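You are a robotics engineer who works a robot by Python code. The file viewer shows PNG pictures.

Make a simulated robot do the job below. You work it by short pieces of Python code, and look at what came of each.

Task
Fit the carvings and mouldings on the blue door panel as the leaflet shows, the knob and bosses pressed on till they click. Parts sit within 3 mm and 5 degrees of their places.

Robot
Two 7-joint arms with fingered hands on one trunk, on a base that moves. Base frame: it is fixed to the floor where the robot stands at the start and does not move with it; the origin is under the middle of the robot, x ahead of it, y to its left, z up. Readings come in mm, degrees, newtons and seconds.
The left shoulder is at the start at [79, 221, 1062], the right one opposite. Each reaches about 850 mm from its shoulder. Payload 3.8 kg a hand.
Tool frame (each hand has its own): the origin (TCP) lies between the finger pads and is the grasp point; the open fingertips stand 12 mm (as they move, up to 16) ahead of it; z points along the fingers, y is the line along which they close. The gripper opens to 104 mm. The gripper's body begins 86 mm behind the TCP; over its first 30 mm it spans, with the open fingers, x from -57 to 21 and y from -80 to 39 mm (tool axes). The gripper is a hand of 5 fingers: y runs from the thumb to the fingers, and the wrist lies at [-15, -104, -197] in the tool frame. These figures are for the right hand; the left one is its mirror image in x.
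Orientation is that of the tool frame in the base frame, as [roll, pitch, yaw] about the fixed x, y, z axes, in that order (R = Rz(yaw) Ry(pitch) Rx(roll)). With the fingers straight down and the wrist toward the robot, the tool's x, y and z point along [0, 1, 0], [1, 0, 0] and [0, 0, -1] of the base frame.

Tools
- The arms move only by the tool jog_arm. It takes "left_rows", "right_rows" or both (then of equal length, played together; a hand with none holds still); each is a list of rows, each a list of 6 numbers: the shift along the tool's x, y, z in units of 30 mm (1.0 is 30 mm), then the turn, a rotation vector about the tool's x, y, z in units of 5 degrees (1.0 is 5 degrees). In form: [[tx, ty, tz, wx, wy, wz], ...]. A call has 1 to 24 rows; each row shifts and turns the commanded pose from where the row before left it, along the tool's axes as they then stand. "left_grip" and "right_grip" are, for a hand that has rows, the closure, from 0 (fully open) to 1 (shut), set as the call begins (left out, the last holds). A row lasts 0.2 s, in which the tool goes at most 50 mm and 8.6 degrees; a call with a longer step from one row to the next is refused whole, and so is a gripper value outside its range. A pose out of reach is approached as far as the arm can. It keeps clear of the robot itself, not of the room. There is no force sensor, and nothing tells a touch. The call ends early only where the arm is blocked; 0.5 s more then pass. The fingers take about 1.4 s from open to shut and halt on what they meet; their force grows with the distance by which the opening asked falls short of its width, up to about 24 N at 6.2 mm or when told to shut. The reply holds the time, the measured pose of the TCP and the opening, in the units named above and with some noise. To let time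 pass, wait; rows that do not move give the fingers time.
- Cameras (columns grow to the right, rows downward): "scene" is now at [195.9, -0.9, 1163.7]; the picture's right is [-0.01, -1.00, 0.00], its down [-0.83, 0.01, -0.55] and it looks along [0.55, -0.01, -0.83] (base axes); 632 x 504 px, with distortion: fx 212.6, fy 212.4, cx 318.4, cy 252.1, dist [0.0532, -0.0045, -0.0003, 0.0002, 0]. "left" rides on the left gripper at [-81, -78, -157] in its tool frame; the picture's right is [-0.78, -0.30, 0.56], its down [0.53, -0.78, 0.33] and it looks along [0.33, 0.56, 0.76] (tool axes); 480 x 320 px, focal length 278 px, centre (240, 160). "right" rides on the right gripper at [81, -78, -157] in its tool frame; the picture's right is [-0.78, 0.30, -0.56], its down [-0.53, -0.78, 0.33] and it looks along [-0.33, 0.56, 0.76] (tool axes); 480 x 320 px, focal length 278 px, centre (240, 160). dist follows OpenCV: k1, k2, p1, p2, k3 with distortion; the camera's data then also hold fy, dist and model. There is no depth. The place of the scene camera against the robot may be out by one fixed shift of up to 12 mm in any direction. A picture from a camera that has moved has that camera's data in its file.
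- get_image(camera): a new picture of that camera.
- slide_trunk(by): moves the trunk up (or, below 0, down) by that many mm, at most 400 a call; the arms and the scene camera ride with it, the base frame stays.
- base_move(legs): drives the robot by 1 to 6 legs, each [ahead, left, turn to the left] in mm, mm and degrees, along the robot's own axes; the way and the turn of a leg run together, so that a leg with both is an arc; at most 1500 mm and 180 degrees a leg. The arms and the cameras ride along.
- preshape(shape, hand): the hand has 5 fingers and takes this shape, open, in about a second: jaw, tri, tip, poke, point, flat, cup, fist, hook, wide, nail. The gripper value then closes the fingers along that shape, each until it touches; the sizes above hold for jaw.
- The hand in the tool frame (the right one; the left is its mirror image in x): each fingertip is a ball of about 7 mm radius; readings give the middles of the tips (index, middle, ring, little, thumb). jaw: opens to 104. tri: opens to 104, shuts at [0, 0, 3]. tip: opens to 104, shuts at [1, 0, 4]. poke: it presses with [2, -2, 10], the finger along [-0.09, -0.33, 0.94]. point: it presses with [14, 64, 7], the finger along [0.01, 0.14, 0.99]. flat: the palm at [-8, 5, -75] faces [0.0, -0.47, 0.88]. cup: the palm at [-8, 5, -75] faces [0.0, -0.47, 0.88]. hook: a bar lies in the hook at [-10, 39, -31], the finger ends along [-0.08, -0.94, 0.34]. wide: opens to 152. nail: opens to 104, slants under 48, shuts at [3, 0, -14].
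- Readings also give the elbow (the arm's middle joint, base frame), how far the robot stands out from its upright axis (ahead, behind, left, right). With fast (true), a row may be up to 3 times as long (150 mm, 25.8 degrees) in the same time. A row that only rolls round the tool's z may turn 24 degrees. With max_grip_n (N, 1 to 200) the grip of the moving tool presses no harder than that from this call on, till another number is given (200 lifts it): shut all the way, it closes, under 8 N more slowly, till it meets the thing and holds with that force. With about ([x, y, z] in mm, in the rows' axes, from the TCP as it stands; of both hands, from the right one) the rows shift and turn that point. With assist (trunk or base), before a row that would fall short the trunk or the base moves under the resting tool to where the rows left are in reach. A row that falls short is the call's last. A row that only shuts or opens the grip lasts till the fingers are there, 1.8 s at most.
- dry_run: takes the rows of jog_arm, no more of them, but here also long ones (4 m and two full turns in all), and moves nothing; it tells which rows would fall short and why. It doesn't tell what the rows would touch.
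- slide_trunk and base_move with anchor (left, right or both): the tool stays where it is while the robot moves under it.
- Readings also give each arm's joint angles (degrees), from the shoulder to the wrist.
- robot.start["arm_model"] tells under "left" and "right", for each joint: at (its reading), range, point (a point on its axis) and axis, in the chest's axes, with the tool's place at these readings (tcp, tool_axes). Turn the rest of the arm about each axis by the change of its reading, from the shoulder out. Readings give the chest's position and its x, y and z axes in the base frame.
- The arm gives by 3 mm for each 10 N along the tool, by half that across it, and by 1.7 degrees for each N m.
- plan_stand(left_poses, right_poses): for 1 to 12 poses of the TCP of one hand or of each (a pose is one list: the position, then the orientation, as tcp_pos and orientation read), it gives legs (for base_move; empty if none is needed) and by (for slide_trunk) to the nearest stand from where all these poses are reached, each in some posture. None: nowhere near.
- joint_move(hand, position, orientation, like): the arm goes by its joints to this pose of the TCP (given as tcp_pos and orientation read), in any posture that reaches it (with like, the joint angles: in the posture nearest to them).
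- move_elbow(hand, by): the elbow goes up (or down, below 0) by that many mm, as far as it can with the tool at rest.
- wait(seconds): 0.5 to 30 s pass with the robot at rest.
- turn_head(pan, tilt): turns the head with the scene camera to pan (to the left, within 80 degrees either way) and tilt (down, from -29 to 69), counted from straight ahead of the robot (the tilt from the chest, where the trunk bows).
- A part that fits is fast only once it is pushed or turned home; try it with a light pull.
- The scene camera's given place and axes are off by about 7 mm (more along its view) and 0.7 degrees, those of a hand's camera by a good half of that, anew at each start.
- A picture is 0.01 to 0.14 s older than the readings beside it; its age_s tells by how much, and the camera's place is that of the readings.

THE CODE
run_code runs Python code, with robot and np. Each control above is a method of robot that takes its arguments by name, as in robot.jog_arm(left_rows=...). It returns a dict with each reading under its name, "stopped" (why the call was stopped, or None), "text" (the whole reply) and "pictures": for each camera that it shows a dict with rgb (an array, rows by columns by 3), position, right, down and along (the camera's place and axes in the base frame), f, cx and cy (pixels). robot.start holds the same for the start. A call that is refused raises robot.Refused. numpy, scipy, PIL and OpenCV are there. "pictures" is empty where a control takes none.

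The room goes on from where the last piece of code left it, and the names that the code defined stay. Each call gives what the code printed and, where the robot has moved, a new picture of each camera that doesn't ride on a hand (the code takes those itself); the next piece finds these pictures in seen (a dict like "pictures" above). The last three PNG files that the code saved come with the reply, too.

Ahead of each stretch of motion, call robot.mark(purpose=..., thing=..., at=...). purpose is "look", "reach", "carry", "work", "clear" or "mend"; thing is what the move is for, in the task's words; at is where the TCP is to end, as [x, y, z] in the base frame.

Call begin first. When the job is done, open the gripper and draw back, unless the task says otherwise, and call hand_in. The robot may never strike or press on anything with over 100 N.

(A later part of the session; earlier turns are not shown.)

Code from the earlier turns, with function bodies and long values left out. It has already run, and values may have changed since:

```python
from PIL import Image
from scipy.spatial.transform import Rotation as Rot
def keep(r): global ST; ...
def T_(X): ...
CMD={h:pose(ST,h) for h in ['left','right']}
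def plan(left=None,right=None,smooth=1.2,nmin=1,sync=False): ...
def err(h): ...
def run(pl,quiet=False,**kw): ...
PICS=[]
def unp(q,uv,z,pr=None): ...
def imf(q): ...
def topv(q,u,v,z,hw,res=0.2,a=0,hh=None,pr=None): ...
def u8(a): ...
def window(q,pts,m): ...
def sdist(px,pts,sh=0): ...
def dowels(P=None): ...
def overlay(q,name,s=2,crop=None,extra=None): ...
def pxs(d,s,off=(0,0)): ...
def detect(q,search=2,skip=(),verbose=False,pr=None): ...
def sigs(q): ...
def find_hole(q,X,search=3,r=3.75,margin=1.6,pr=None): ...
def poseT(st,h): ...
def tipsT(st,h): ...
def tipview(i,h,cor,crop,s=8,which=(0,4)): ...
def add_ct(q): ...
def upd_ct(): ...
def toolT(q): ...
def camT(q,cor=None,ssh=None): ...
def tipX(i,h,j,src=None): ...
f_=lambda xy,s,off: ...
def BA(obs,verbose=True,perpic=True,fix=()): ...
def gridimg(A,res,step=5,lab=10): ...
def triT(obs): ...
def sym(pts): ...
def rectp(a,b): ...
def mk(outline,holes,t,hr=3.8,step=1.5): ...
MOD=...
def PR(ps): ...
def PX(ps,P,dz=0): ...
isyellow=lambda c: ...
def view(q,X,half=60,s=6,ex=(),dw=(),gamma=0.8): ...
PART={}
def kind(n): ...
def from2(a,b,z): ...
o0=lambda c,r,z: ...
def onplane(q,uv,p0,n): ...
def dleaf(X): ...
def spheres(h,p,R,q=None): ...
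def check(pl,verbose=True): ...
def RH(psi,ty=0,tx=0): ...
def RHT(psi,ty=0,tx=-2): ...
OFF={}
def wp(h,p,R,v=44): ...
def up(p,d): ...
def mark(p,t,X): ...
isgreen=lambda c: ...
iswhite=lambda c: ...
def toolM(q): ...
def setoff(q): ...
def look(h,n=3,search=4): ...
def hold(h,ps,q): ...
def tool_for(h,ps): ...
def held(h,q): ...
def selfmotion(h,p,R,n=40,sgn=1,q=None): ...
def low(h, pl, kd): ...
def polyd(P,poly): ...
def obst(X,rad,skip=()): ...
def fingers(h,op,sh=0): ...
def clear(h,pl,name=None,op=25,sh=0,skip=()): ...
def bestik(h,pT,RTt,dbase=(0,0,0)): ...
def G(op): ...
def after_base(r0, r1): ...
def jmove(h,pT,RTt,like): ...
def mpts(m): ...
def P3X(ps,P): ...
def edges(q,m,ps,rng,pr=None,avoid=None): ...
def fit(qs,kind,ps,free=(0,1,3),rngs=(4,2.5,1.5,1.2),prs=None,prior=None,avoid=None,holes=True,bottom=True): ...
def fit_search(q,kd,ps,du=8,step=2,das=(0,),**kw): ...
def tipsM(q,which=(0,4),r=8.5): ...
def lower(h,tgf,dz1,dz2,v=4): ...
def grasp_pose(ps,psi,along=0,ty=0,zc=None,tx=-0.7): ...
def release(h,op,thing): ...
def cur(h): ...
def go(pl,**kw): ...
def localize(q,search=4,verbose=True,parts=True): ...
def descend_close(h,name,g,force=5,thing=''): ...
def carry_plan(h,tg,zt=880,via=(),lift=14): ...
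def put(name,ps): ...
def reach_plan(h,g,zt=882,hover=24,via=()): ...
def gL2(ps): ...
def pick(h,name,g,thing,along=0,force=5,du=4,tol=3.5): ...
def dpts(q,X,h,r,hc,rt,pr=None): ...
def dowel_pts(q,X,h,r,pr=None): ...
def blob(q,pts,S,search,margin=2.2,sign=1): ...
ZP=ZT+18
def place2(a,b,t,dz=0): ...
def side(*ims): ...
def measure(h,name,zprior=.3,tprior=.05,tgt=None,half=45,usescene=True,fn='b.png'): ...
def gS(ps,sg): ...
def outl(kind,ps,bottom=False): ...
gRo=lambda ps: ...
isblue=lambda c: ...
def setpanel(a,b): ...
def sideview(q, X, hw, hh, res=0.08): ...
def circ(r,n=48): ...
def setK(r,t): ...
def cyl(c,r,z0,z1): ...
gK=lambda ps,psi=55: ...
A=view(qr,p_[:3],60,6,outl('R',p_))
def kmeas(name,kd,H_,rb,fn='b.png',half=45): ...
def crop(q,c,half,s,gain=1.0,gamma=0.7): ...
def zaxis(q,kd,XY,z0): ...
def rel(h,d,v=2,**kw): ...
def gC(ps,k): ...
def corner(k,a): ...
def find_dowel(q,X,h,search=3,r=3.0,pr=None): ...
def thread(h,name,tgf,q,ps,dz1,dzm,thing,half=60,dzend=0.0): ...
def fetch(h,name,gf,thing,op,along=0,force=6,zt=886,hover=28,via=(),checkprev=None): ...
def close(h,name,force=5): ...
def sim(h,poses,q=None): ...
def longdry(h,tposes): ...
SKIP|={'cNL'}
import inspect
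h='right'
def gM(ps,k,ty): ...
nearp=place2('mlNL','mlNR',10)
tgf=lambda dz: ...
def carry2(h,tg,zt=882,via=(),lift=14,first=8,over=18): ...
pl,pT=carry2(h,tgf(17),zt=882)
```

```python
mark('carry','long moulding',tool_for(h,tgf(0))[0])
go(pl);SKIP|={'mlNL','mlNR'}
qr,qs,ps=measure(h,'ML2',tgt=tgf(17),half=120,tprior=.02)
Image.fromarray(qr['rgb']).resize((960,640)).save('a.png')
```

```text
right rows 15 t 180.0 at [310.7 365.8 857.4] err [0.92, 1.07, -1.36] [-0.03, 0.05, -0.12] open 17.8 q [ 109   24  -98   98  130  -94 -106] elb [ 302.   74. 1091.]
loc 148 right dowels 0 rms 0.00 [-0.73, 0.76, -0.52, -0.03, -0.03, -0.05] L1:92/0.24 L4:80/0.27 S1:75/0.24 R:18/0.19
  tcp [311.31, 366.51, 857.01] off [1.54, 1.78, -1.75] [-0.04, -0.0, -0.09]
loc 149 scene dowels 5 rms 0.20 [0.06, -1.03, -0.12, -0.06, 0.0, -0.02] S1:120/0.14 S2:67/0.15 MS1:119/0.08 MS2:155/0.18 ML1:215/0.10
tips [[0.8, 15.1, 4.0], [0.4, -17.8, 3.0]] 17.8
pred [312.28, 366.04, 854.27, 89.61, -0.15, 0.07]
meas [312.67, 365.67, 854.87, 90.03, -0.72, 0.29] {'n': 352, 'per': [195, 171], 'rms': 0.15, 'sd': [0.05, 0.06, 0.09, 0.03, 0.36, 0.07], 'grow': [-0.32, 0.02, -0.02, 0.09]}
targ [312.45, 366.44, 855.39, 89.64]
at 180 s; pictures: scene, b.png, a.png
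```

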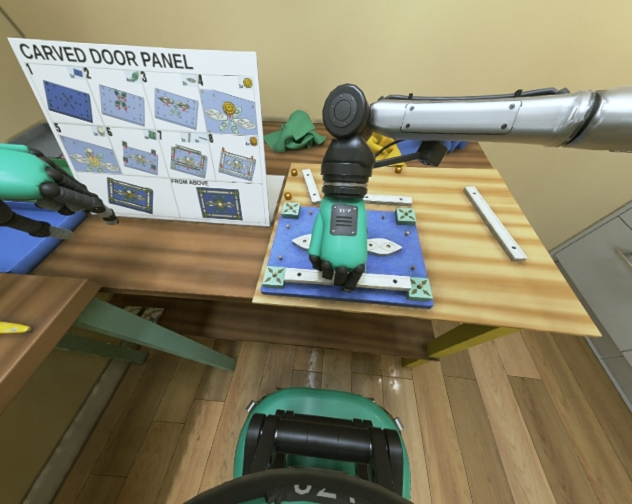

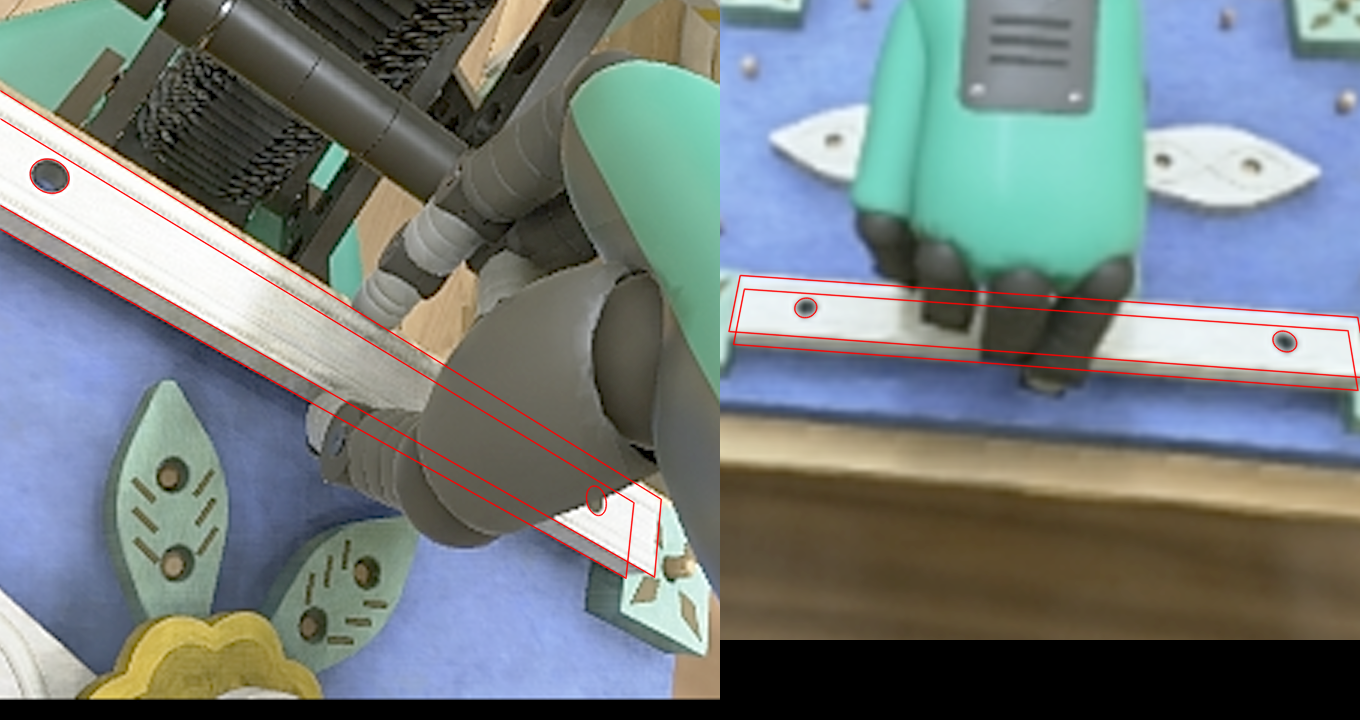

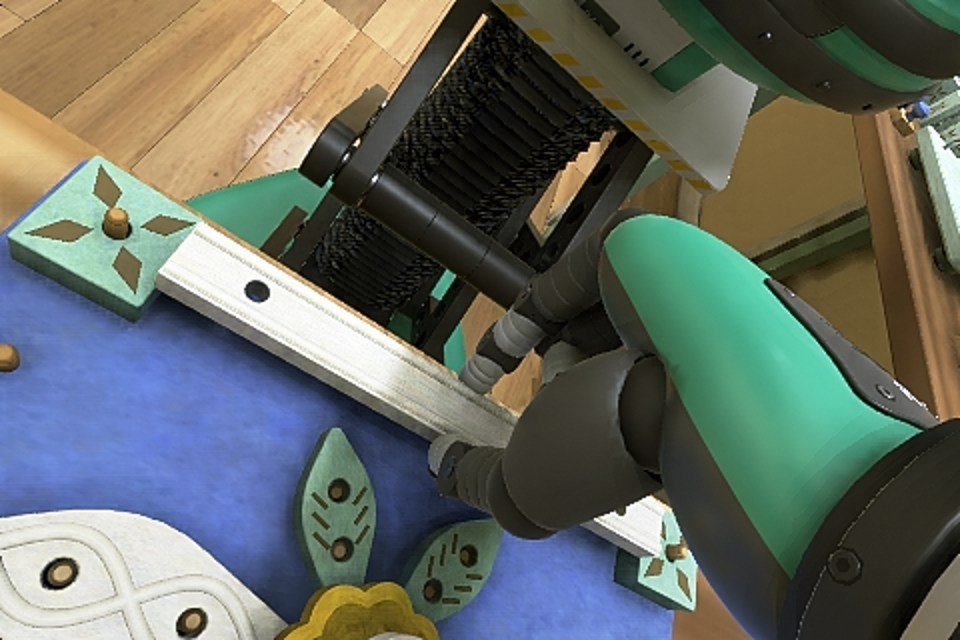

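```python
print(fit(qr,'C',PART['C4'],avoid=tipsM(qr),holes=False,rngs=(2,1.5,1.2)),PART['C4'])
hold(h,np.r_[ps[:4],0,ps[5]],qr)
pl,t2=lower(h,tgf,15.5,10,v=3)
run(pl)
qr,qs,ps=measure(h,'ML2',tgt=tgf(10),half=120,tprior=.02)
print(fit(qr,'C',PART['C4'],avoid=tipsM(qr),holes=False,rngs=(2,1.5,1.2)),PART['C4'])
```

```text
(array([311.9, 240.9, 842.4,  -0.3]), {'n': 81, 'per': [82], 'rms': 0.17, 'sd': [0.03, 0.07, 0.17], 'grow': [0.03, 0.0]}) [311.1 241.4 842.4  -0.2]
right rows 4 t 181.3 at [311.6 367.4 850.7] err [2.03, 1.92, -1.59] [-0.32, 0.05, 0.18] open 17.9 q [ 108   24  -98   98  130  -94 -106] elb [ 303.   79. 1085.]
loc 150 right dowels 0 rms 0.00 [-0.48, -1.12, -0.91, 0.02, 0.01, 0.0] L1:93/0.28 L4:68/0.21 S1:74/0.29 R:17/0.14
  tcp [311.35, 367.42, 850.53] off [1.79, 1.92, -1.76] [-0.36, -0.02, 0.37]
loc 151 scene dowels 5 rms 0.18 [0.21, -0.97, -0.17, -0.05, -0.01, -0.0] L1:19/0.26 S1:123/0.12 S2:67/0.14 MS1:119/0.08 MS2:151/0.19 ML1:215/0.10
tips [[0.8, 15.1, 4.0], [0.4, -17.8, 3.0]] 17.9
pred [312.71, 366.58, 848.39, 90.1, -0.02, 0.32]
meas [312.76, 366.62, 848.57, 89.98, -0.86, 0.03] {'n': 339, 'per': [186, 163], 'rms': 0.15, 'sd': [0.05, 0.05, 0.09, 0.03, 0.35, 0.06], 'grow': [-0.27, -0.04, -0.04, 0.07]}
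targ [312.45, 366.44, 848.39, 89.64]
(array([312. , 241.4, 842.4,  -0.2]), {'n': 83, 'per': [85], 'rms': 0.15, 'sd': [0.03, 0.06, 0.17], 'grow': [0.06, 0.0]}) [311.1 241.4 842.4  -0.2]
at 181 s; pictures: scene, b.png
```

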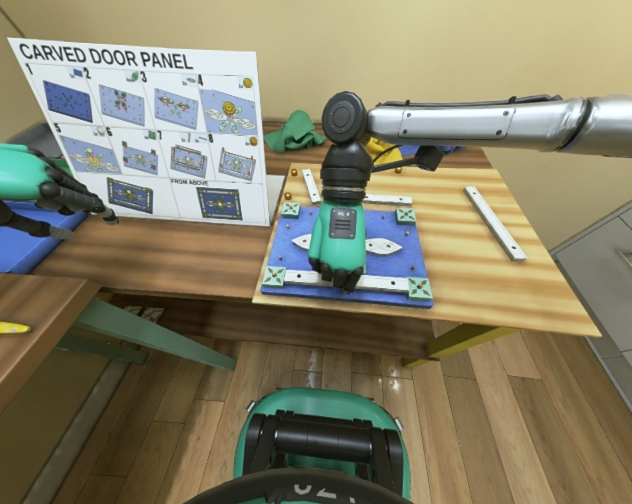

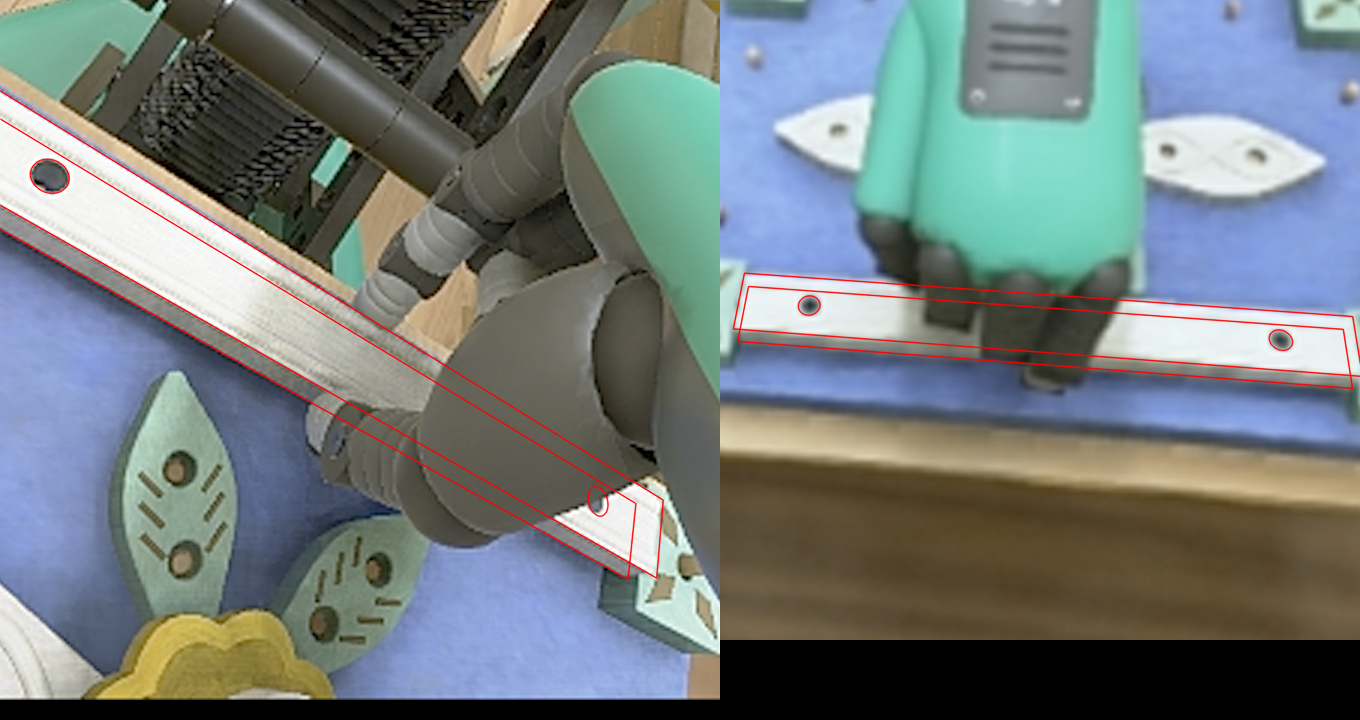

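```python
hold(h,np.r_[ps[:4],0,ps[5]],qr)
pl,t2=lower(h,tgf,8.5,0.0,v=3)
run(pl)
qr,qs,ps=measure(h,'ML2',tgt=tgf(0),half=120,tprior=.02)
```

```text
right rows 5 t 182.5 at [309.8 367.9 845.5] err [0.55, 2.6, 3.39] [0.25, 0.14, 0.03] open 20.4 q [ 107   24  -98   98  129  -93 -107] elb [ 303.   74. 1081.]
loc 152 right dowels 0 rms 0.00 [0.33, -0.54, -1.04, 0.02, 0.0, -0.05] L1:92/0.25 L4:67/0.29 S1:70/0.32 R:15/0.10
  tcp [310.66, 368.12, 845.22] off [1.42, 2.79, 3.11] [0.23, 0.16, 0.17]
loc 153 scene dowels 5 rms 0.15 [0.15, -0.93, -0.13, -0.04, -0.01, -0.01] S1:123/0.13 S2:69/0.15 MS1:118/0.09 MS2:148/0.17 ML1:215/0.08
tips [[0.1, 14.2, 4.1], [1.7, -17.0, 2.1]] 20.4
pred [312.06, 367.33, 843.25, 89.43, 0.19, -0.58]
meas [312.64, 366.02, 845.35, 87.2, -1.73, -1.35] {'n': 243, 'per': [103, 159], 'rms': 0.2, 'sd': [0.06, 0.09, 0.1, 0.05, 0.88, 0.07], 'grow': [-0.26, 0.08, -0.01, 0.08]}
targ [312.45, 366.44, 838.39, 89.64]
at 183 s; pictures: scene, b.png
```

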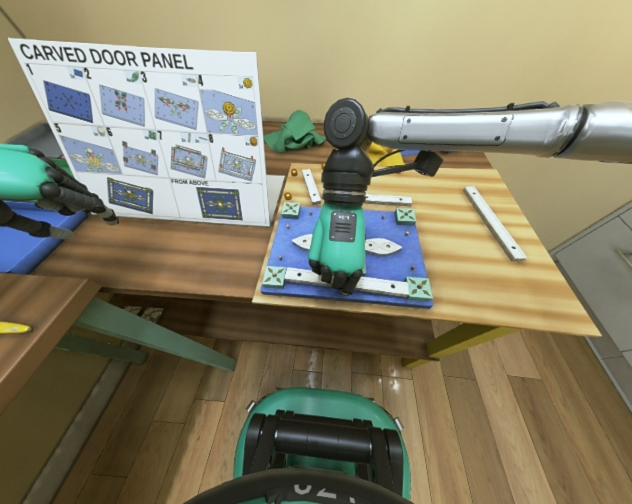

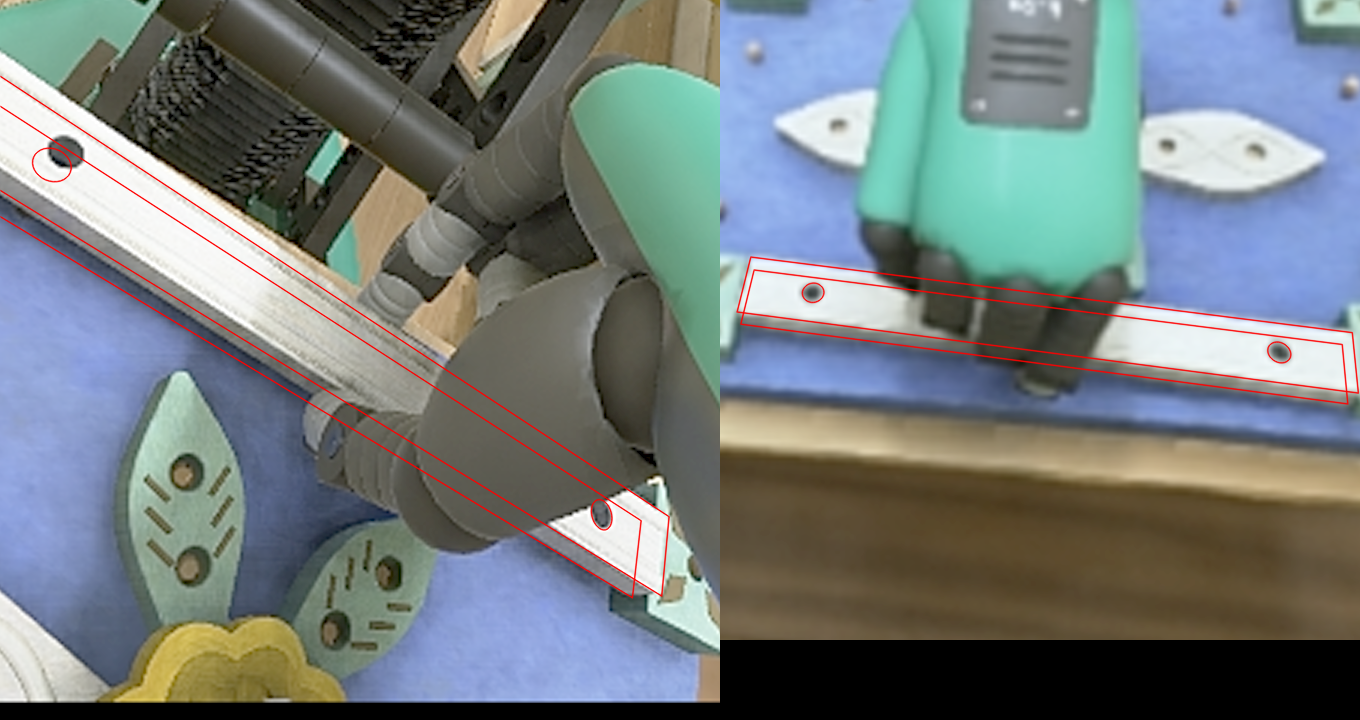

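```python
av=tipsM(qr)
for st in ([312.0,366.5,846.5,86.8,0,0],[312.0,366.5,846.5,86.3,0,0],[311.5,366.8,846.5,87,0,0]):
    p_,inf=fit([qr,qs],'ML',st,free=range(6),rngs=(4,3,2,1.5,1.2),prior=[.01,.01,.1,.01,.02,.02],avoid=av);print(p_.round(2).tolist(),inf)
print(P3X(p_,MOD['ML']['holes']))
A=Image.fromarray(qr['rgb']).resize((1440,960),Image.BICUBIC);A.save('a.png')
side(view(qs,[312,446,840],30,12,outl('ML',p_,True)),view(qs,[312,286,840],30,12,outl('ML',p_,True))).save('b.png')
```

```text
[311.62, 366.9, 847.37, 86.51, -0.77, -0.05] {'n': 336, 'per': [197, 156], 'rms': 0.15, 'sd': [0.05, 0.05, 0.08, 0.03, 0.36, 0.06], 'grow': [-0.23, 0.15, -0.02, 0.07]}
[311.62, 366.9, 847.36, 86.51, -0.77, -0.04] {'n': 337, 'per': [197, 157], 'rms': 0.15, 'sd': [0.05, 0.05, 0.08, 0.03, 0.36, 0.06], 'grow': [-0.23, 0.15, -0.03, 0.07]}
[311.62, 366.9, 847.37, 86.51, -0.77, -0.04] {'n': 337, 'per': [198, 157], 'rms': 0.15, 'sd': [0.05, 0.05, 0.08, 0.03, 0.36, 0.06], 'grow': [-0.22, 0.16, -0.02, 0.07]}
Traceback (most recent call last):
  File "code94", line 4, in <module>
    print(P3X(p_,MOD['ML']['holes']))
          ~~~^^^^^^^^^^^^^^^^^^^^^^^
  File "code37", line 8, in P3X
    def P3X(ps,P): o,R=PR(ps);return o+P@R.T
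                                       ~^~~~
ValueError: matmul: Input operand 1 has a mismatch in its core dimension 0, with gufunc signature (n?,k),(k,m?)->(n?,m?) (size 3 is different from 2)
at 183 s; pictures: none, as the robot has not moved
```

```python
print(P3X(p_,np.c_[MOD['ML']['holes'],[0,0]]))
A=Image.fromarray(qr['rgb']).resize((1440,960),Image.BICUBIC);A.save('a.png')
side(view(qs,[312,456,840],30,12,outl('ML',p_,True)),view(qs,[312,276,840],30,12,outl('ML',p_,True))).save('b.png')
print(fit(qr,'C',PART['C4'],avoid=tipsM(qr),holes=False,rngs=(2,1.5,1.2)),PART['C4'])
print(fit(qs,'C',PART['C3'],holes=False,rngs=(2,1.5,1.2)),PART['C3'])
print(ST['right_fingertips'])
```

```text
[[316.5 447.5 847.4]
 [306.7 286.3 847.3]]
(array([311.9, 242. , 842.4,  -0.4]), {'n': 106, 'per': [110], 'rms': 0.17, 'sd': [0.03, 0.03, 0.13], 'grow': [0.02, 0.0]}) [311.1 241.4 842.4  -0.2]
(array([313.9, 492.3, 842.4,  90.7]), {'n': 90, 'per': [90], 'rms': 0.17, 'sd': [0.16, 0.15, 0.61], 'grow': [-0.03, 0.0]}) [313.4 491.5 842.4  90.2]
[[0.1, 14.2, 4.1], [-9.2, -1.8, -58.8], [-25.0, -4.7, -65.2], [-37.7, -5.2, -71.3], [1.7, -17.0, 2.1]]
at 183 s; pictures: a.png, b.png
```

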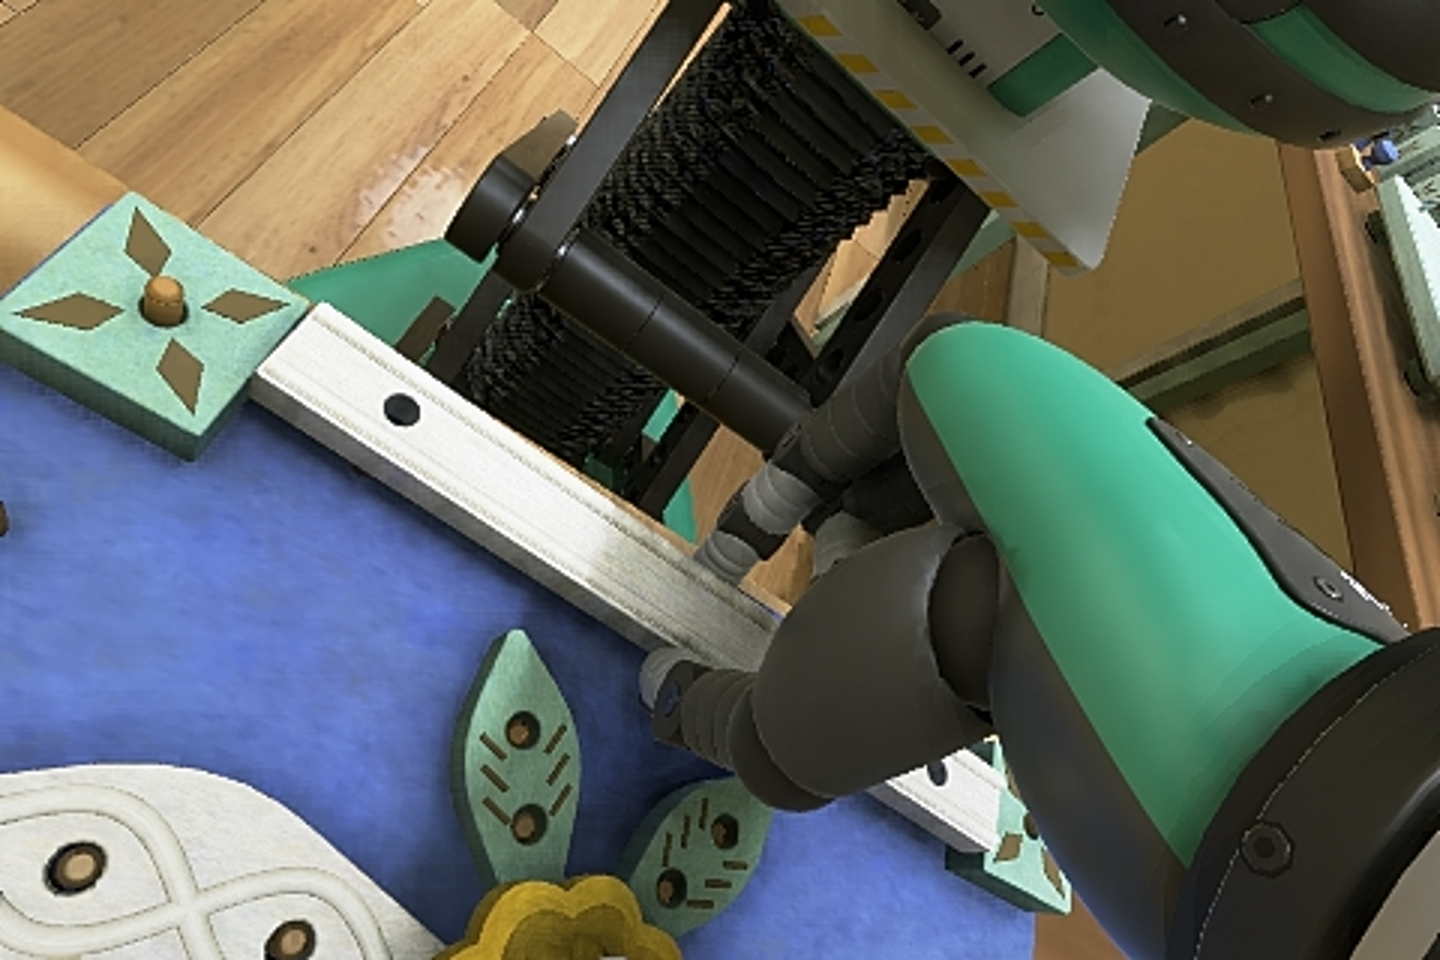

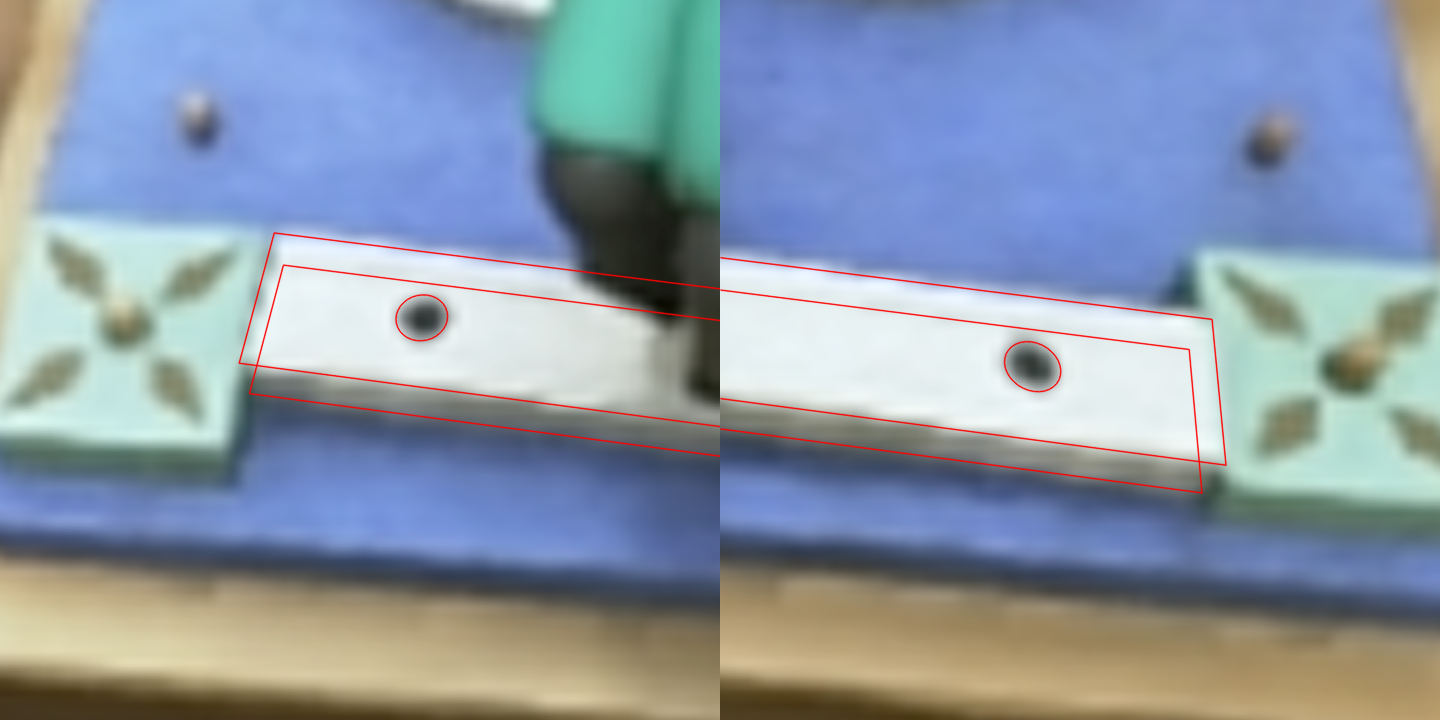

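```python
mark('mend','long moulding',T_(CMD[h][0])+[0,0,8.5])
rel(h,[0,0,8.5],v=4)
qr=look(h);qs=look('scene');av=tipsM(qr)
best=None
for a in (86.5,87.5,88.5,89.5):
    p_,inf=fit([qr,qs],'ML',[312.3,366.5,849,a,0,0],free=range(6),rngs=(4,3,2,1.5,1.2),prior=[.01,.01,.1,.01,.02,.02],avoid=av);print(p_.round(2).tolist(),inf)
    if best is None or inf['n']>best[1]['n']: best=(p_,inf)
ps=best[0];print(ST['right_fingertips'],P3X(ps,np.c_[MOD['ML']['holes'],[0,0]]))
Image.fromarray(view(qr,ps[:3],160,3,outl('ML',ps,True),gamma=.6)).save('b.png')
```

```text
right rows 3 t 183.4 at [311.9 370.1 849.7] err [2.63, 4.76, -0.91] [0.15, 0.15, 0.13] open 19.6 q [ 109   24  -99   99  130  -93 -107] elb [ 302.   74. 1086.]
loc 154 right dowels 0 rms 0.00 [-0.6, 1.25, -0.6, -0.01, -0.05, -0.09] L1:92/0.24 L4:70/0.33 S1:70/0.30 R:18/0.21
  tcp [310.84, 368.16, 849.31] off [1.59, 2.83, -1.3] [0.12, 0.03, 0.17]
loc 155 scene dowels 5 rms 0.18 [0.45, -1.0, -0.09, -0.06, -0.03, -0.01] L1:15/0.16 S1:122/0.17 S2:68/0.12 MS1:119/0.08 MS2:145/0.13 ML1:216/0.09
[311.99, 367.22, 850.47, 87.61, -0.58, -0.15] {'n': 355, 'per': [201, 162], 'rms': 0.16, 'sd': [0.05, 0.05, 0.08, 0.03, 0.36, 0.06], 'grow': [-0.26, -0.01, -0.05, 0.06]}
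[311.99, 367.22, 850.46, 87.61, -0.56, -0.14] {'n': 357, 'per': [202, 162], 'rms': 0.17, 'sd': [0.05, 0.05, 0.08, 0.03, 0.35, 0.06], 'grow': [-0.27, -0.01, -0.05, 0.06]}
[311.99, 367.22, 850.47, 87.61, -0.59, -0.15] {'n': 354, 'per': [202, 162], 'rms': 0.16, 'sd': [0.05, 0.05, 0.08, 0.03, 0.36, 0.06], 'grow': [-0.26, -0.01, -0.05, 0.06]}
[311.99, 367.22, 850.48, 87.61, -0.59, -0.15] {'n': 354, 'per': [201, 162], 'rms': 0.16, 'sd': [0.05, 0.05, 0.08, 0.03, 0.36, 0.06], 'grow': [-0.26, -0.01, -0.05, 0.07]}
[[0.1, 14.2, 4.1], [-9.2, -1.8, -58.8], [-25.0, -4.7, -65.2], [-37.7, -5.2, -71.3], [1.2, -18.0, 3.0]] [[315.3 447.8 850.7]
 [308.6 286.6 850.3]]
at 183 s; pictures: scene, b.png
```

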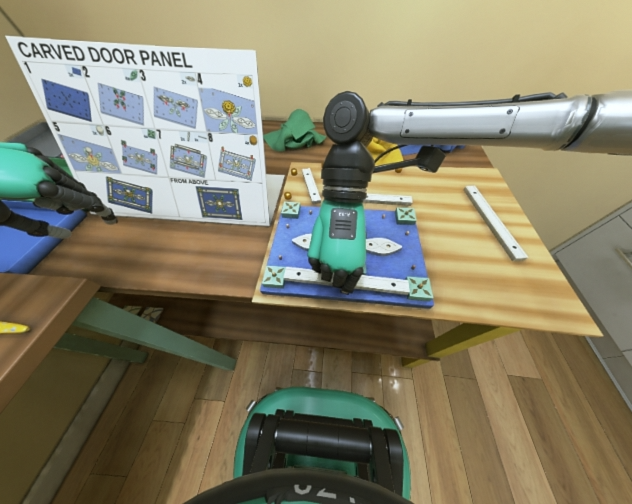

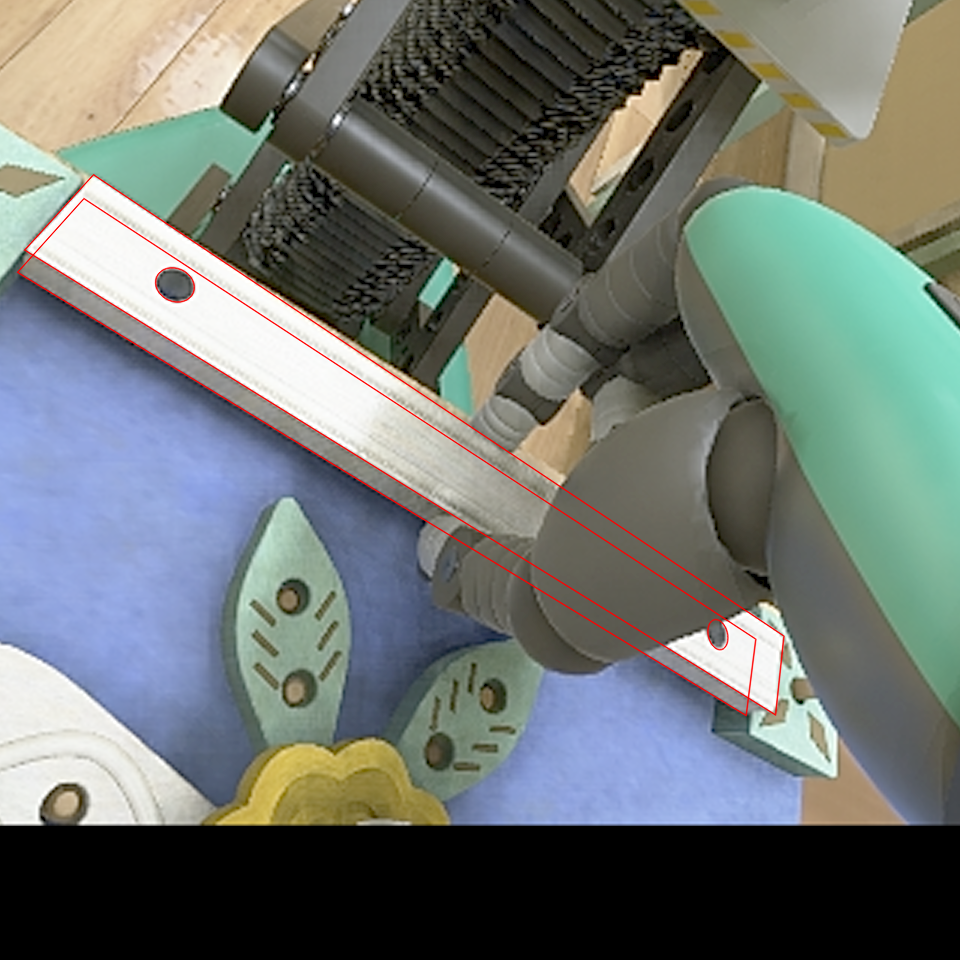

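```python
D=dowels()
A=view(qr,D['cNR'][0]+[0,0,18],18,16,dw=['cNR'],gamma=.6)
B=view(qr,D['mlNR'][0]+[0,0,4],18,16,dw=['mlNR'],gamma=.4)
C=view(qr,D['cNL'][0]+[0,0,18],18,16,dw=['cNL'],gamma=.6)
side(A,B,C).save('a.png')
q=PICS[137]
side(view(q,D['mlNR'][0]+[0,0,4],18,16,dw=['mlNR'],gamma=.6),view(PICS[139],D['mlNR'][0]+[0,0,4],18,16,dw=['mlNR'],gamma=.6),view(PICS[128],D['mlNL'][0]+[0,0,4],18,16,dw=['mlNL'],gamma=.6)).save('b.png')
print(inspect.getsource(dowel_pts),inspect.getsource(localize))
```

```text
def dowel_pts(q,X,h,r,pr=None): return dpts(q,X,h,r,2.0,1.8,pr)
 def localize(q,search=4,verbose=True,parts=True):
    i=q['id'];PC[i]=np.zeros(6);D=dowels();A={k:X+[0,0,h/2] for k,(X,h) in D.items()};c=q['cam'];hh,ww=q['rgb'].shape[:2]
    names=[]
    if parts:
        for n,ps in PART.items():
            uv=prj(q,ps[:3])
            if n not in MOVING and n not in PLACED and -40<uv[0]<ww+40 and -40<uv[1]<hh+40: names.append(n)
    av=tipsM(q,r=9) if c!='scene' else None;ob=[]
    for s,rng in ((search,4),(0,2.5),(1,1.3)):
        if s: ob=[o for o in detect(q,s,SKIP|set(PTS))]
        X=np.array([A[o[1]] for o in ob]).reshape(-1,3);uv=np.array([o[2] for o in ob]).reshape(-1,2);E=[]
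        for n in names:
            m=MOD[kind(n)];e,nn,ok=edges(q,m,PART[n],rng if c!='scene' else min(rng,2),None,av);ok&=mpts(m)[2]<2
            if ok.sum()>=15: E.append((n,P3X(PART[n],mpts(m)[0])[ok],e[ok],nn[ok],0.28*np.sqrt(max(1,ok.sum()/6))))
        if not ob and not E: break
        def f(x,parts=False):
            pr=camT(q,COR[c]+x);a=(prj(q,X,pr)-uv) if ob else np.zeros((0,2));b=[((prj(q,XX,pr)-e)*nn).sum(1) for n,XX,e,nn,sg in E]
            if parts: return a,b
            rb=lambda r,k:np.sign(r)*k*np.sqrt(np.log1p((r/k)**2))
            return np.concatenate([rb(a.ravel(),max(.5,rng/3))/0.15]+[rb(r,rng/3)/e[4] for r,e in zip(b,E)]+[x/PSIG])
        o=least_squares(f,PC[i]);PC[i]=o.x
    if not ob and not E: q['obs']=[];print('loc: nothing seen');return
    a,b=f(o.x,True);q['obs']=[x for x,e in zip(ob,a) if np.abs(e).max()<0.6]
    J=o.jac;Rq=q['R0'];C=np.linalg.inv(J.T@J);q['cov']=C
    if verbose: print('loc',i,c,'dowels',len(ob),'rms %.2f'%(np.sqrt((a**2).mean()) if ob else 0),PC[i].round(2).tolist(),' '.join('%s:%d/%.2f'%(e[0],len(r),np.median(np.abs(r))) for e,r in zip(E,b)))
at 183 s; pictures: a.png, b.png
```

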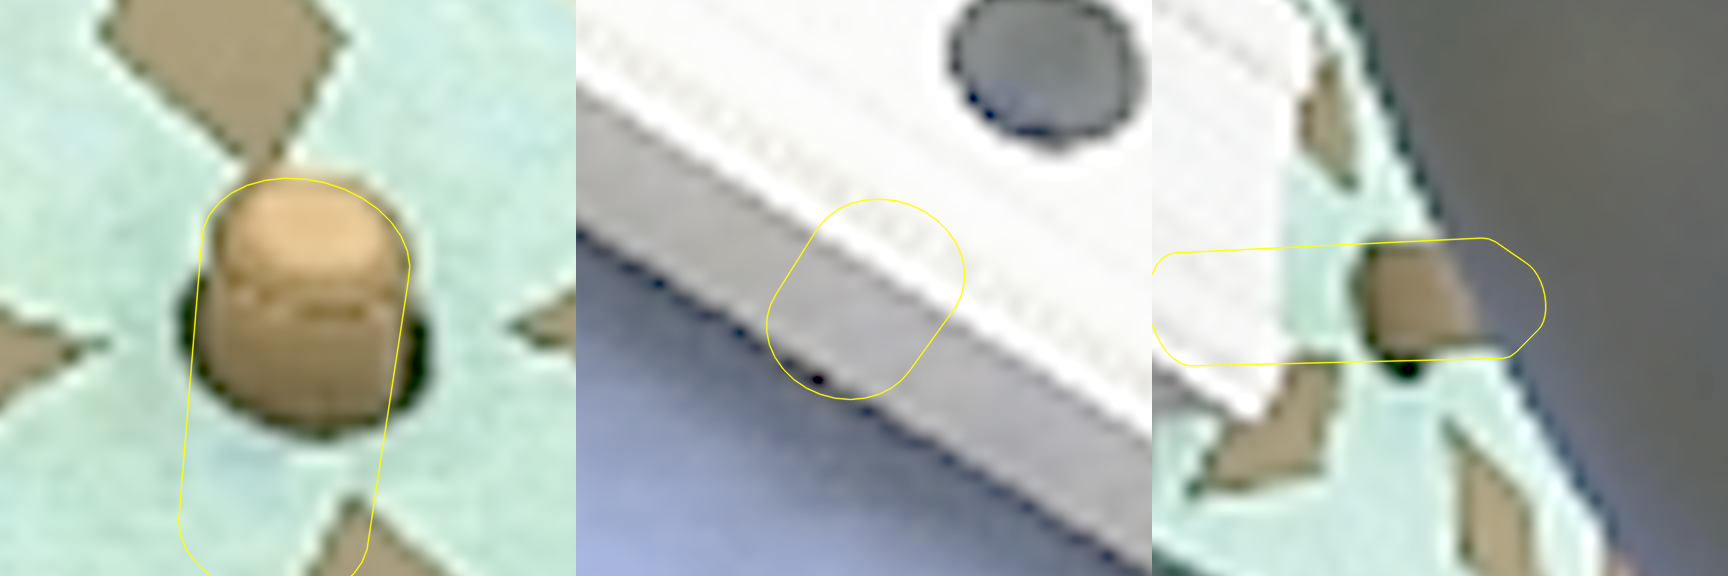

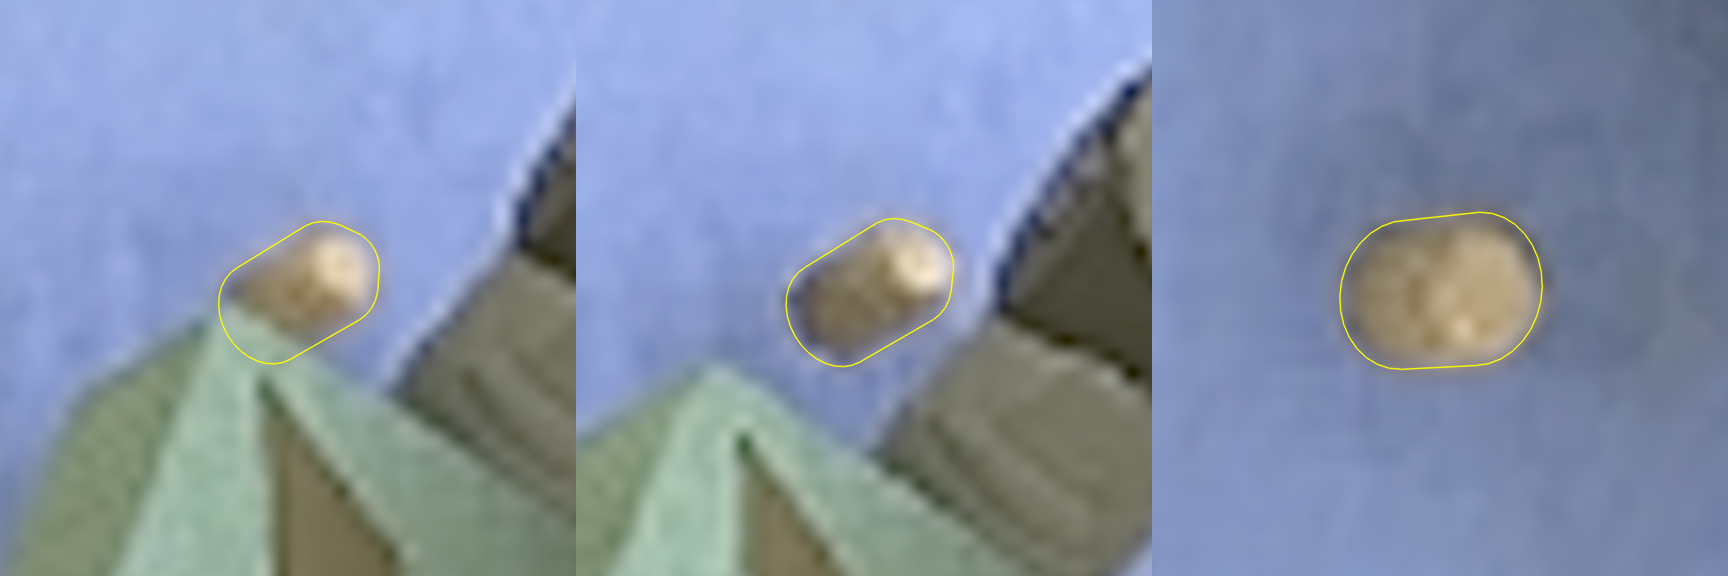

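```python
def meas2(name,tg,half=150,das=(0,),fn='b.png',z0=None):
    q=look(h);s=look('scene');pr=held(h,q);kd=kind(name);av=tipsM(q);best=None
    for a in das:
        st=pr+[0,0,0,a,0,0]
        p_,inf=fit([q,s],kd,st,free=range(6),rngs=(4,3,2,1.5,1.2),prior=[.01,.01,.1,.01,.05,.02],avoid=av)
        if best is None or inf['n']>best[1]['n']+3: best=(p_,inf)
    p_,inf=best;Hh=np.c_[MOD[kd]['holes'],[-10,-10]];t6=np.r_[tg[:4],0,0]
    print('tips',np.array(ST[h+'_fingertips'])[[0,4]].tolist(),ST[h+'_opening']);print('pred',pr.round(2).tolist());print('meas',p_.round(2).tolist(),inf['n'],inf['per'],inf['rms']);print('targ',np.round(tg,2).tolist())
    print('hole errors',(P3X(p_,Hh)-P3X(t6,Hh)).round(2).tolist())
    side(view(q,p_[:3],half,3,outl(kd,p_,True),gamma=.6),view(s,p_[:3],75,6,outl(kd,p_,True),gamma=.7)).save(fn)
    return q,s,p_
hold(h,np.r_[ps[:4],0,ps[5]],qr)
t=tool_for(h,tgf(10.4));mark('mend','long moulding',t[0])
run(plan(right=[wp(h,*t,1.0)],smooth=0.6,nmin=3))
qr,qs,ps=meas2('ML2',tgf(0),das=(0,-1,1))
```

```text
right rows 3 t 184.4 at [311.1 367.1 848.3] err [1.38, 2.61, -0.64] [-0.32, 0.14, -0.1] open 19.6 q [ 109   23  -99   98  130  -94 -108] elb [ 301.   78. 1087.]
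loc 156 right dowels 0 rms 0.00 [-0.42, -1.14, -0.2, 0.05, 0.02, -0.02] L1:91/0.30 L4:66/0.27 S1:75/0.32 R:18/0.20
  tcp [311.63, 366.8, 848.26] off [1.96, 2.29, -0.68] [-0.29, 0.09, -0.1]
loc 157 scene dowels 5 rms 0.16 [0.2, -0.97, -0.16, -0.05, -0.01, -0.0] S1:122/0.18 S2:69/0.12 MS1:119/0.09 MS2:153/0.13 ML1:216/0.09
tips [[0.1, 14.2, 4.1], [1.2, -18.0, 3.0]] 19.6
pred [312.81, 365.91, 849.42, 89.37, 0.05, 0.41]
meas [312.94, 365.93, 849.72, 89.31, -0.7, 0.2] 351 [200, 161] 0.16
targ [312.45, 366.44, 838.39, 89.64]
hole errors [[1.08, -0.56, 11.05], [0.15, -0.55, 11.6]]
at 184 s; pictures: scene, b.png
```

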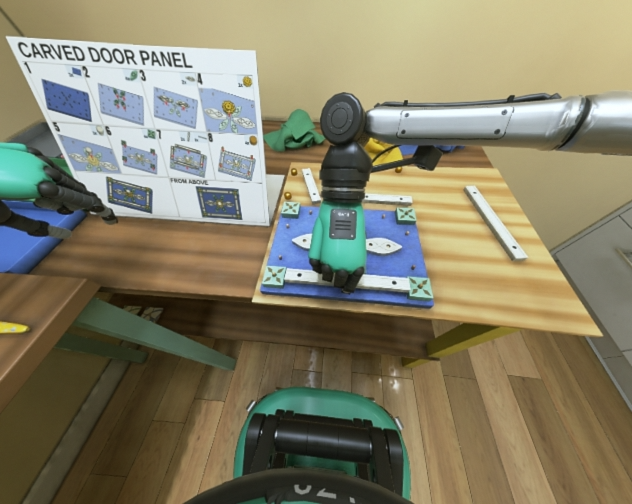

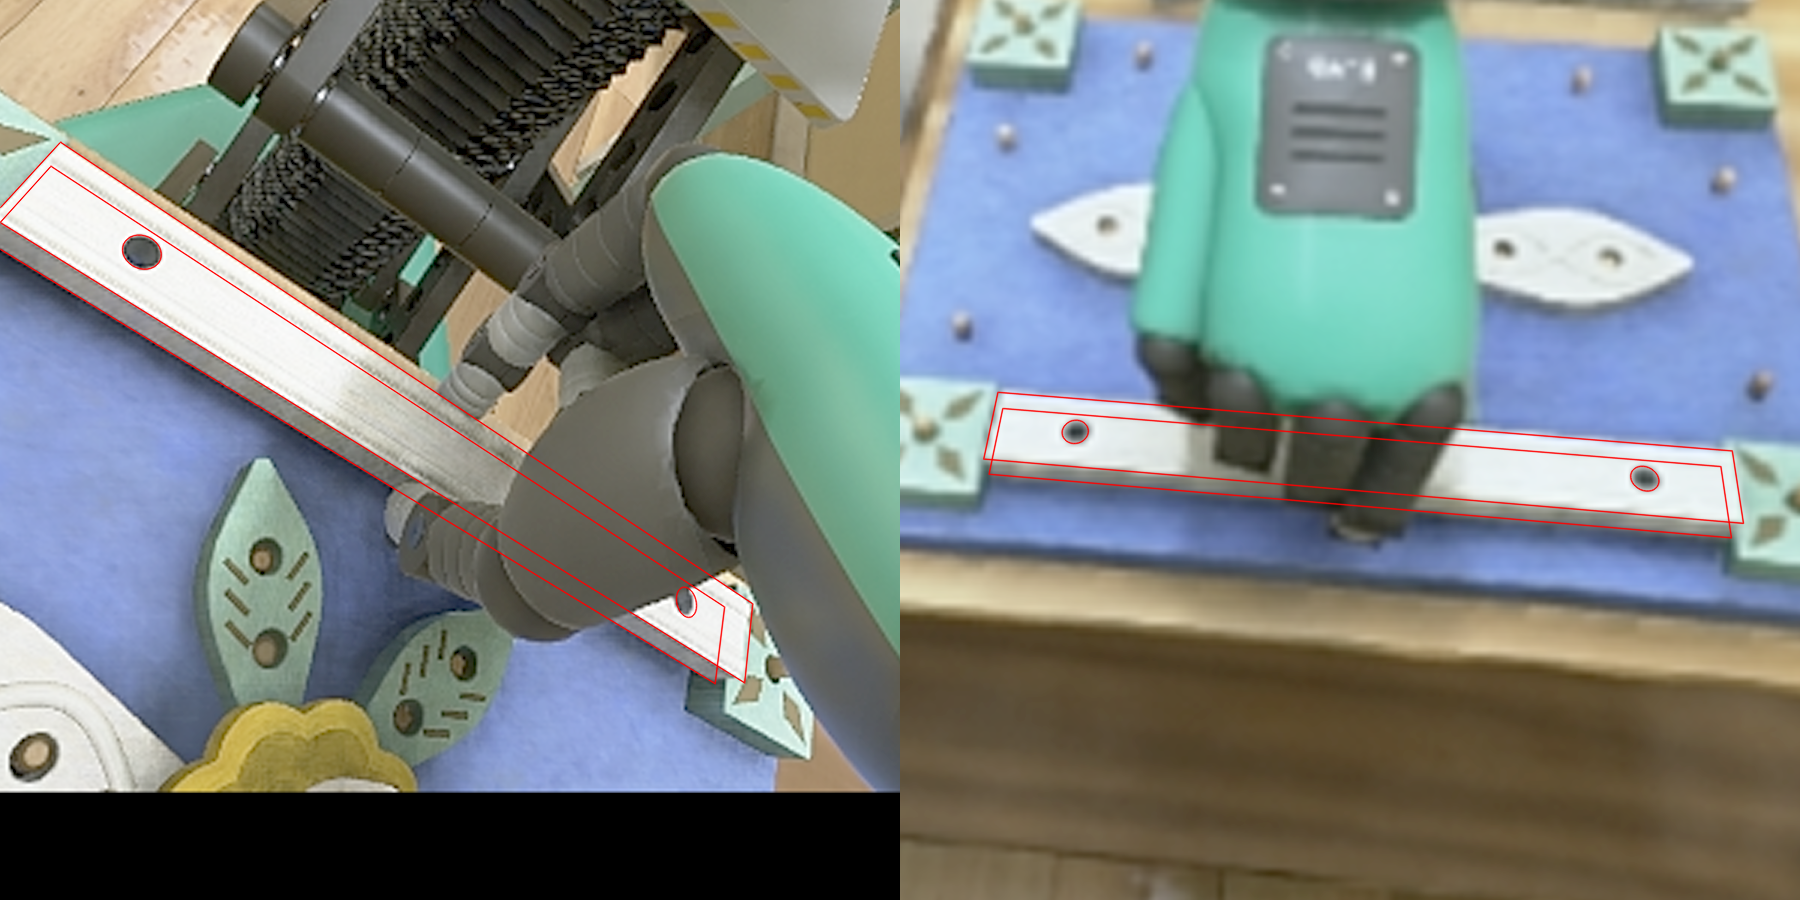

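```python
hold(h,np.r_[ps[:4],0,ps[5]],qr)
OFF[h]=(np.array([1.8,2.3,-1.0]),Rot.from_rotvec(np.radians([-0.15,0.08,0.0])).as_matrix())
pl,t2=lower(h,tgf,10.2,6.3,v=1.5);mark('carry','long moulding',tool_for(h,tgf(0))[0])
run(pl)
qr,qs,ps=meas2('ML2',tgf(0),das=(0,-1,1,-2))
```

```text
right rows 4 t 185.3 at [311.4 368.5 846. ] err [2.05, 3.51, 1.76] [-0.17, 0.03, -0.03] open 18.5 q [ 108   23  -99   98  129  -94 -108] elb [ 302.   79. 1084.]
loc 158 right dowels 0 rms 0.00 [-1.51, 0.05, -1.1, 0.01, -0.05, -0.07] L1:92/0.28 L4:71/0.27 S1:76/0.32 R:20/0.20
  tcp [311.38, 367.57, 845.37] off [2.05, 2.57, 1.13] [-0.31, -0.04, 0.12]
loc 159 scene dowels 5 rms 0.17 [0.2, -1.02, -0.15, -0.05, -0.0, 0.01] S1:124/0.18 S2:69/0.11 MS1:119/0.10 MS2:157/0.15 ML1:215/0.08
tips [[0.1, 14.2, 4.1], [0.3, -16.8, 3.0]] 18.5
pred [312.69, 366.71, 846.83, 89.75, -0.12, 0.16]
meas [312.65, 367.43, 847.31, 92.47, 0.09, 0.17] 335 [184, 163] 0.15
targ [312.45, 366.44, 838.39, 89.64]
hole errors [[-3.8, 0.89, 8.68], [4.18, 1.04, 9.15]]
at 185 s; pictures: scene, b.png
```

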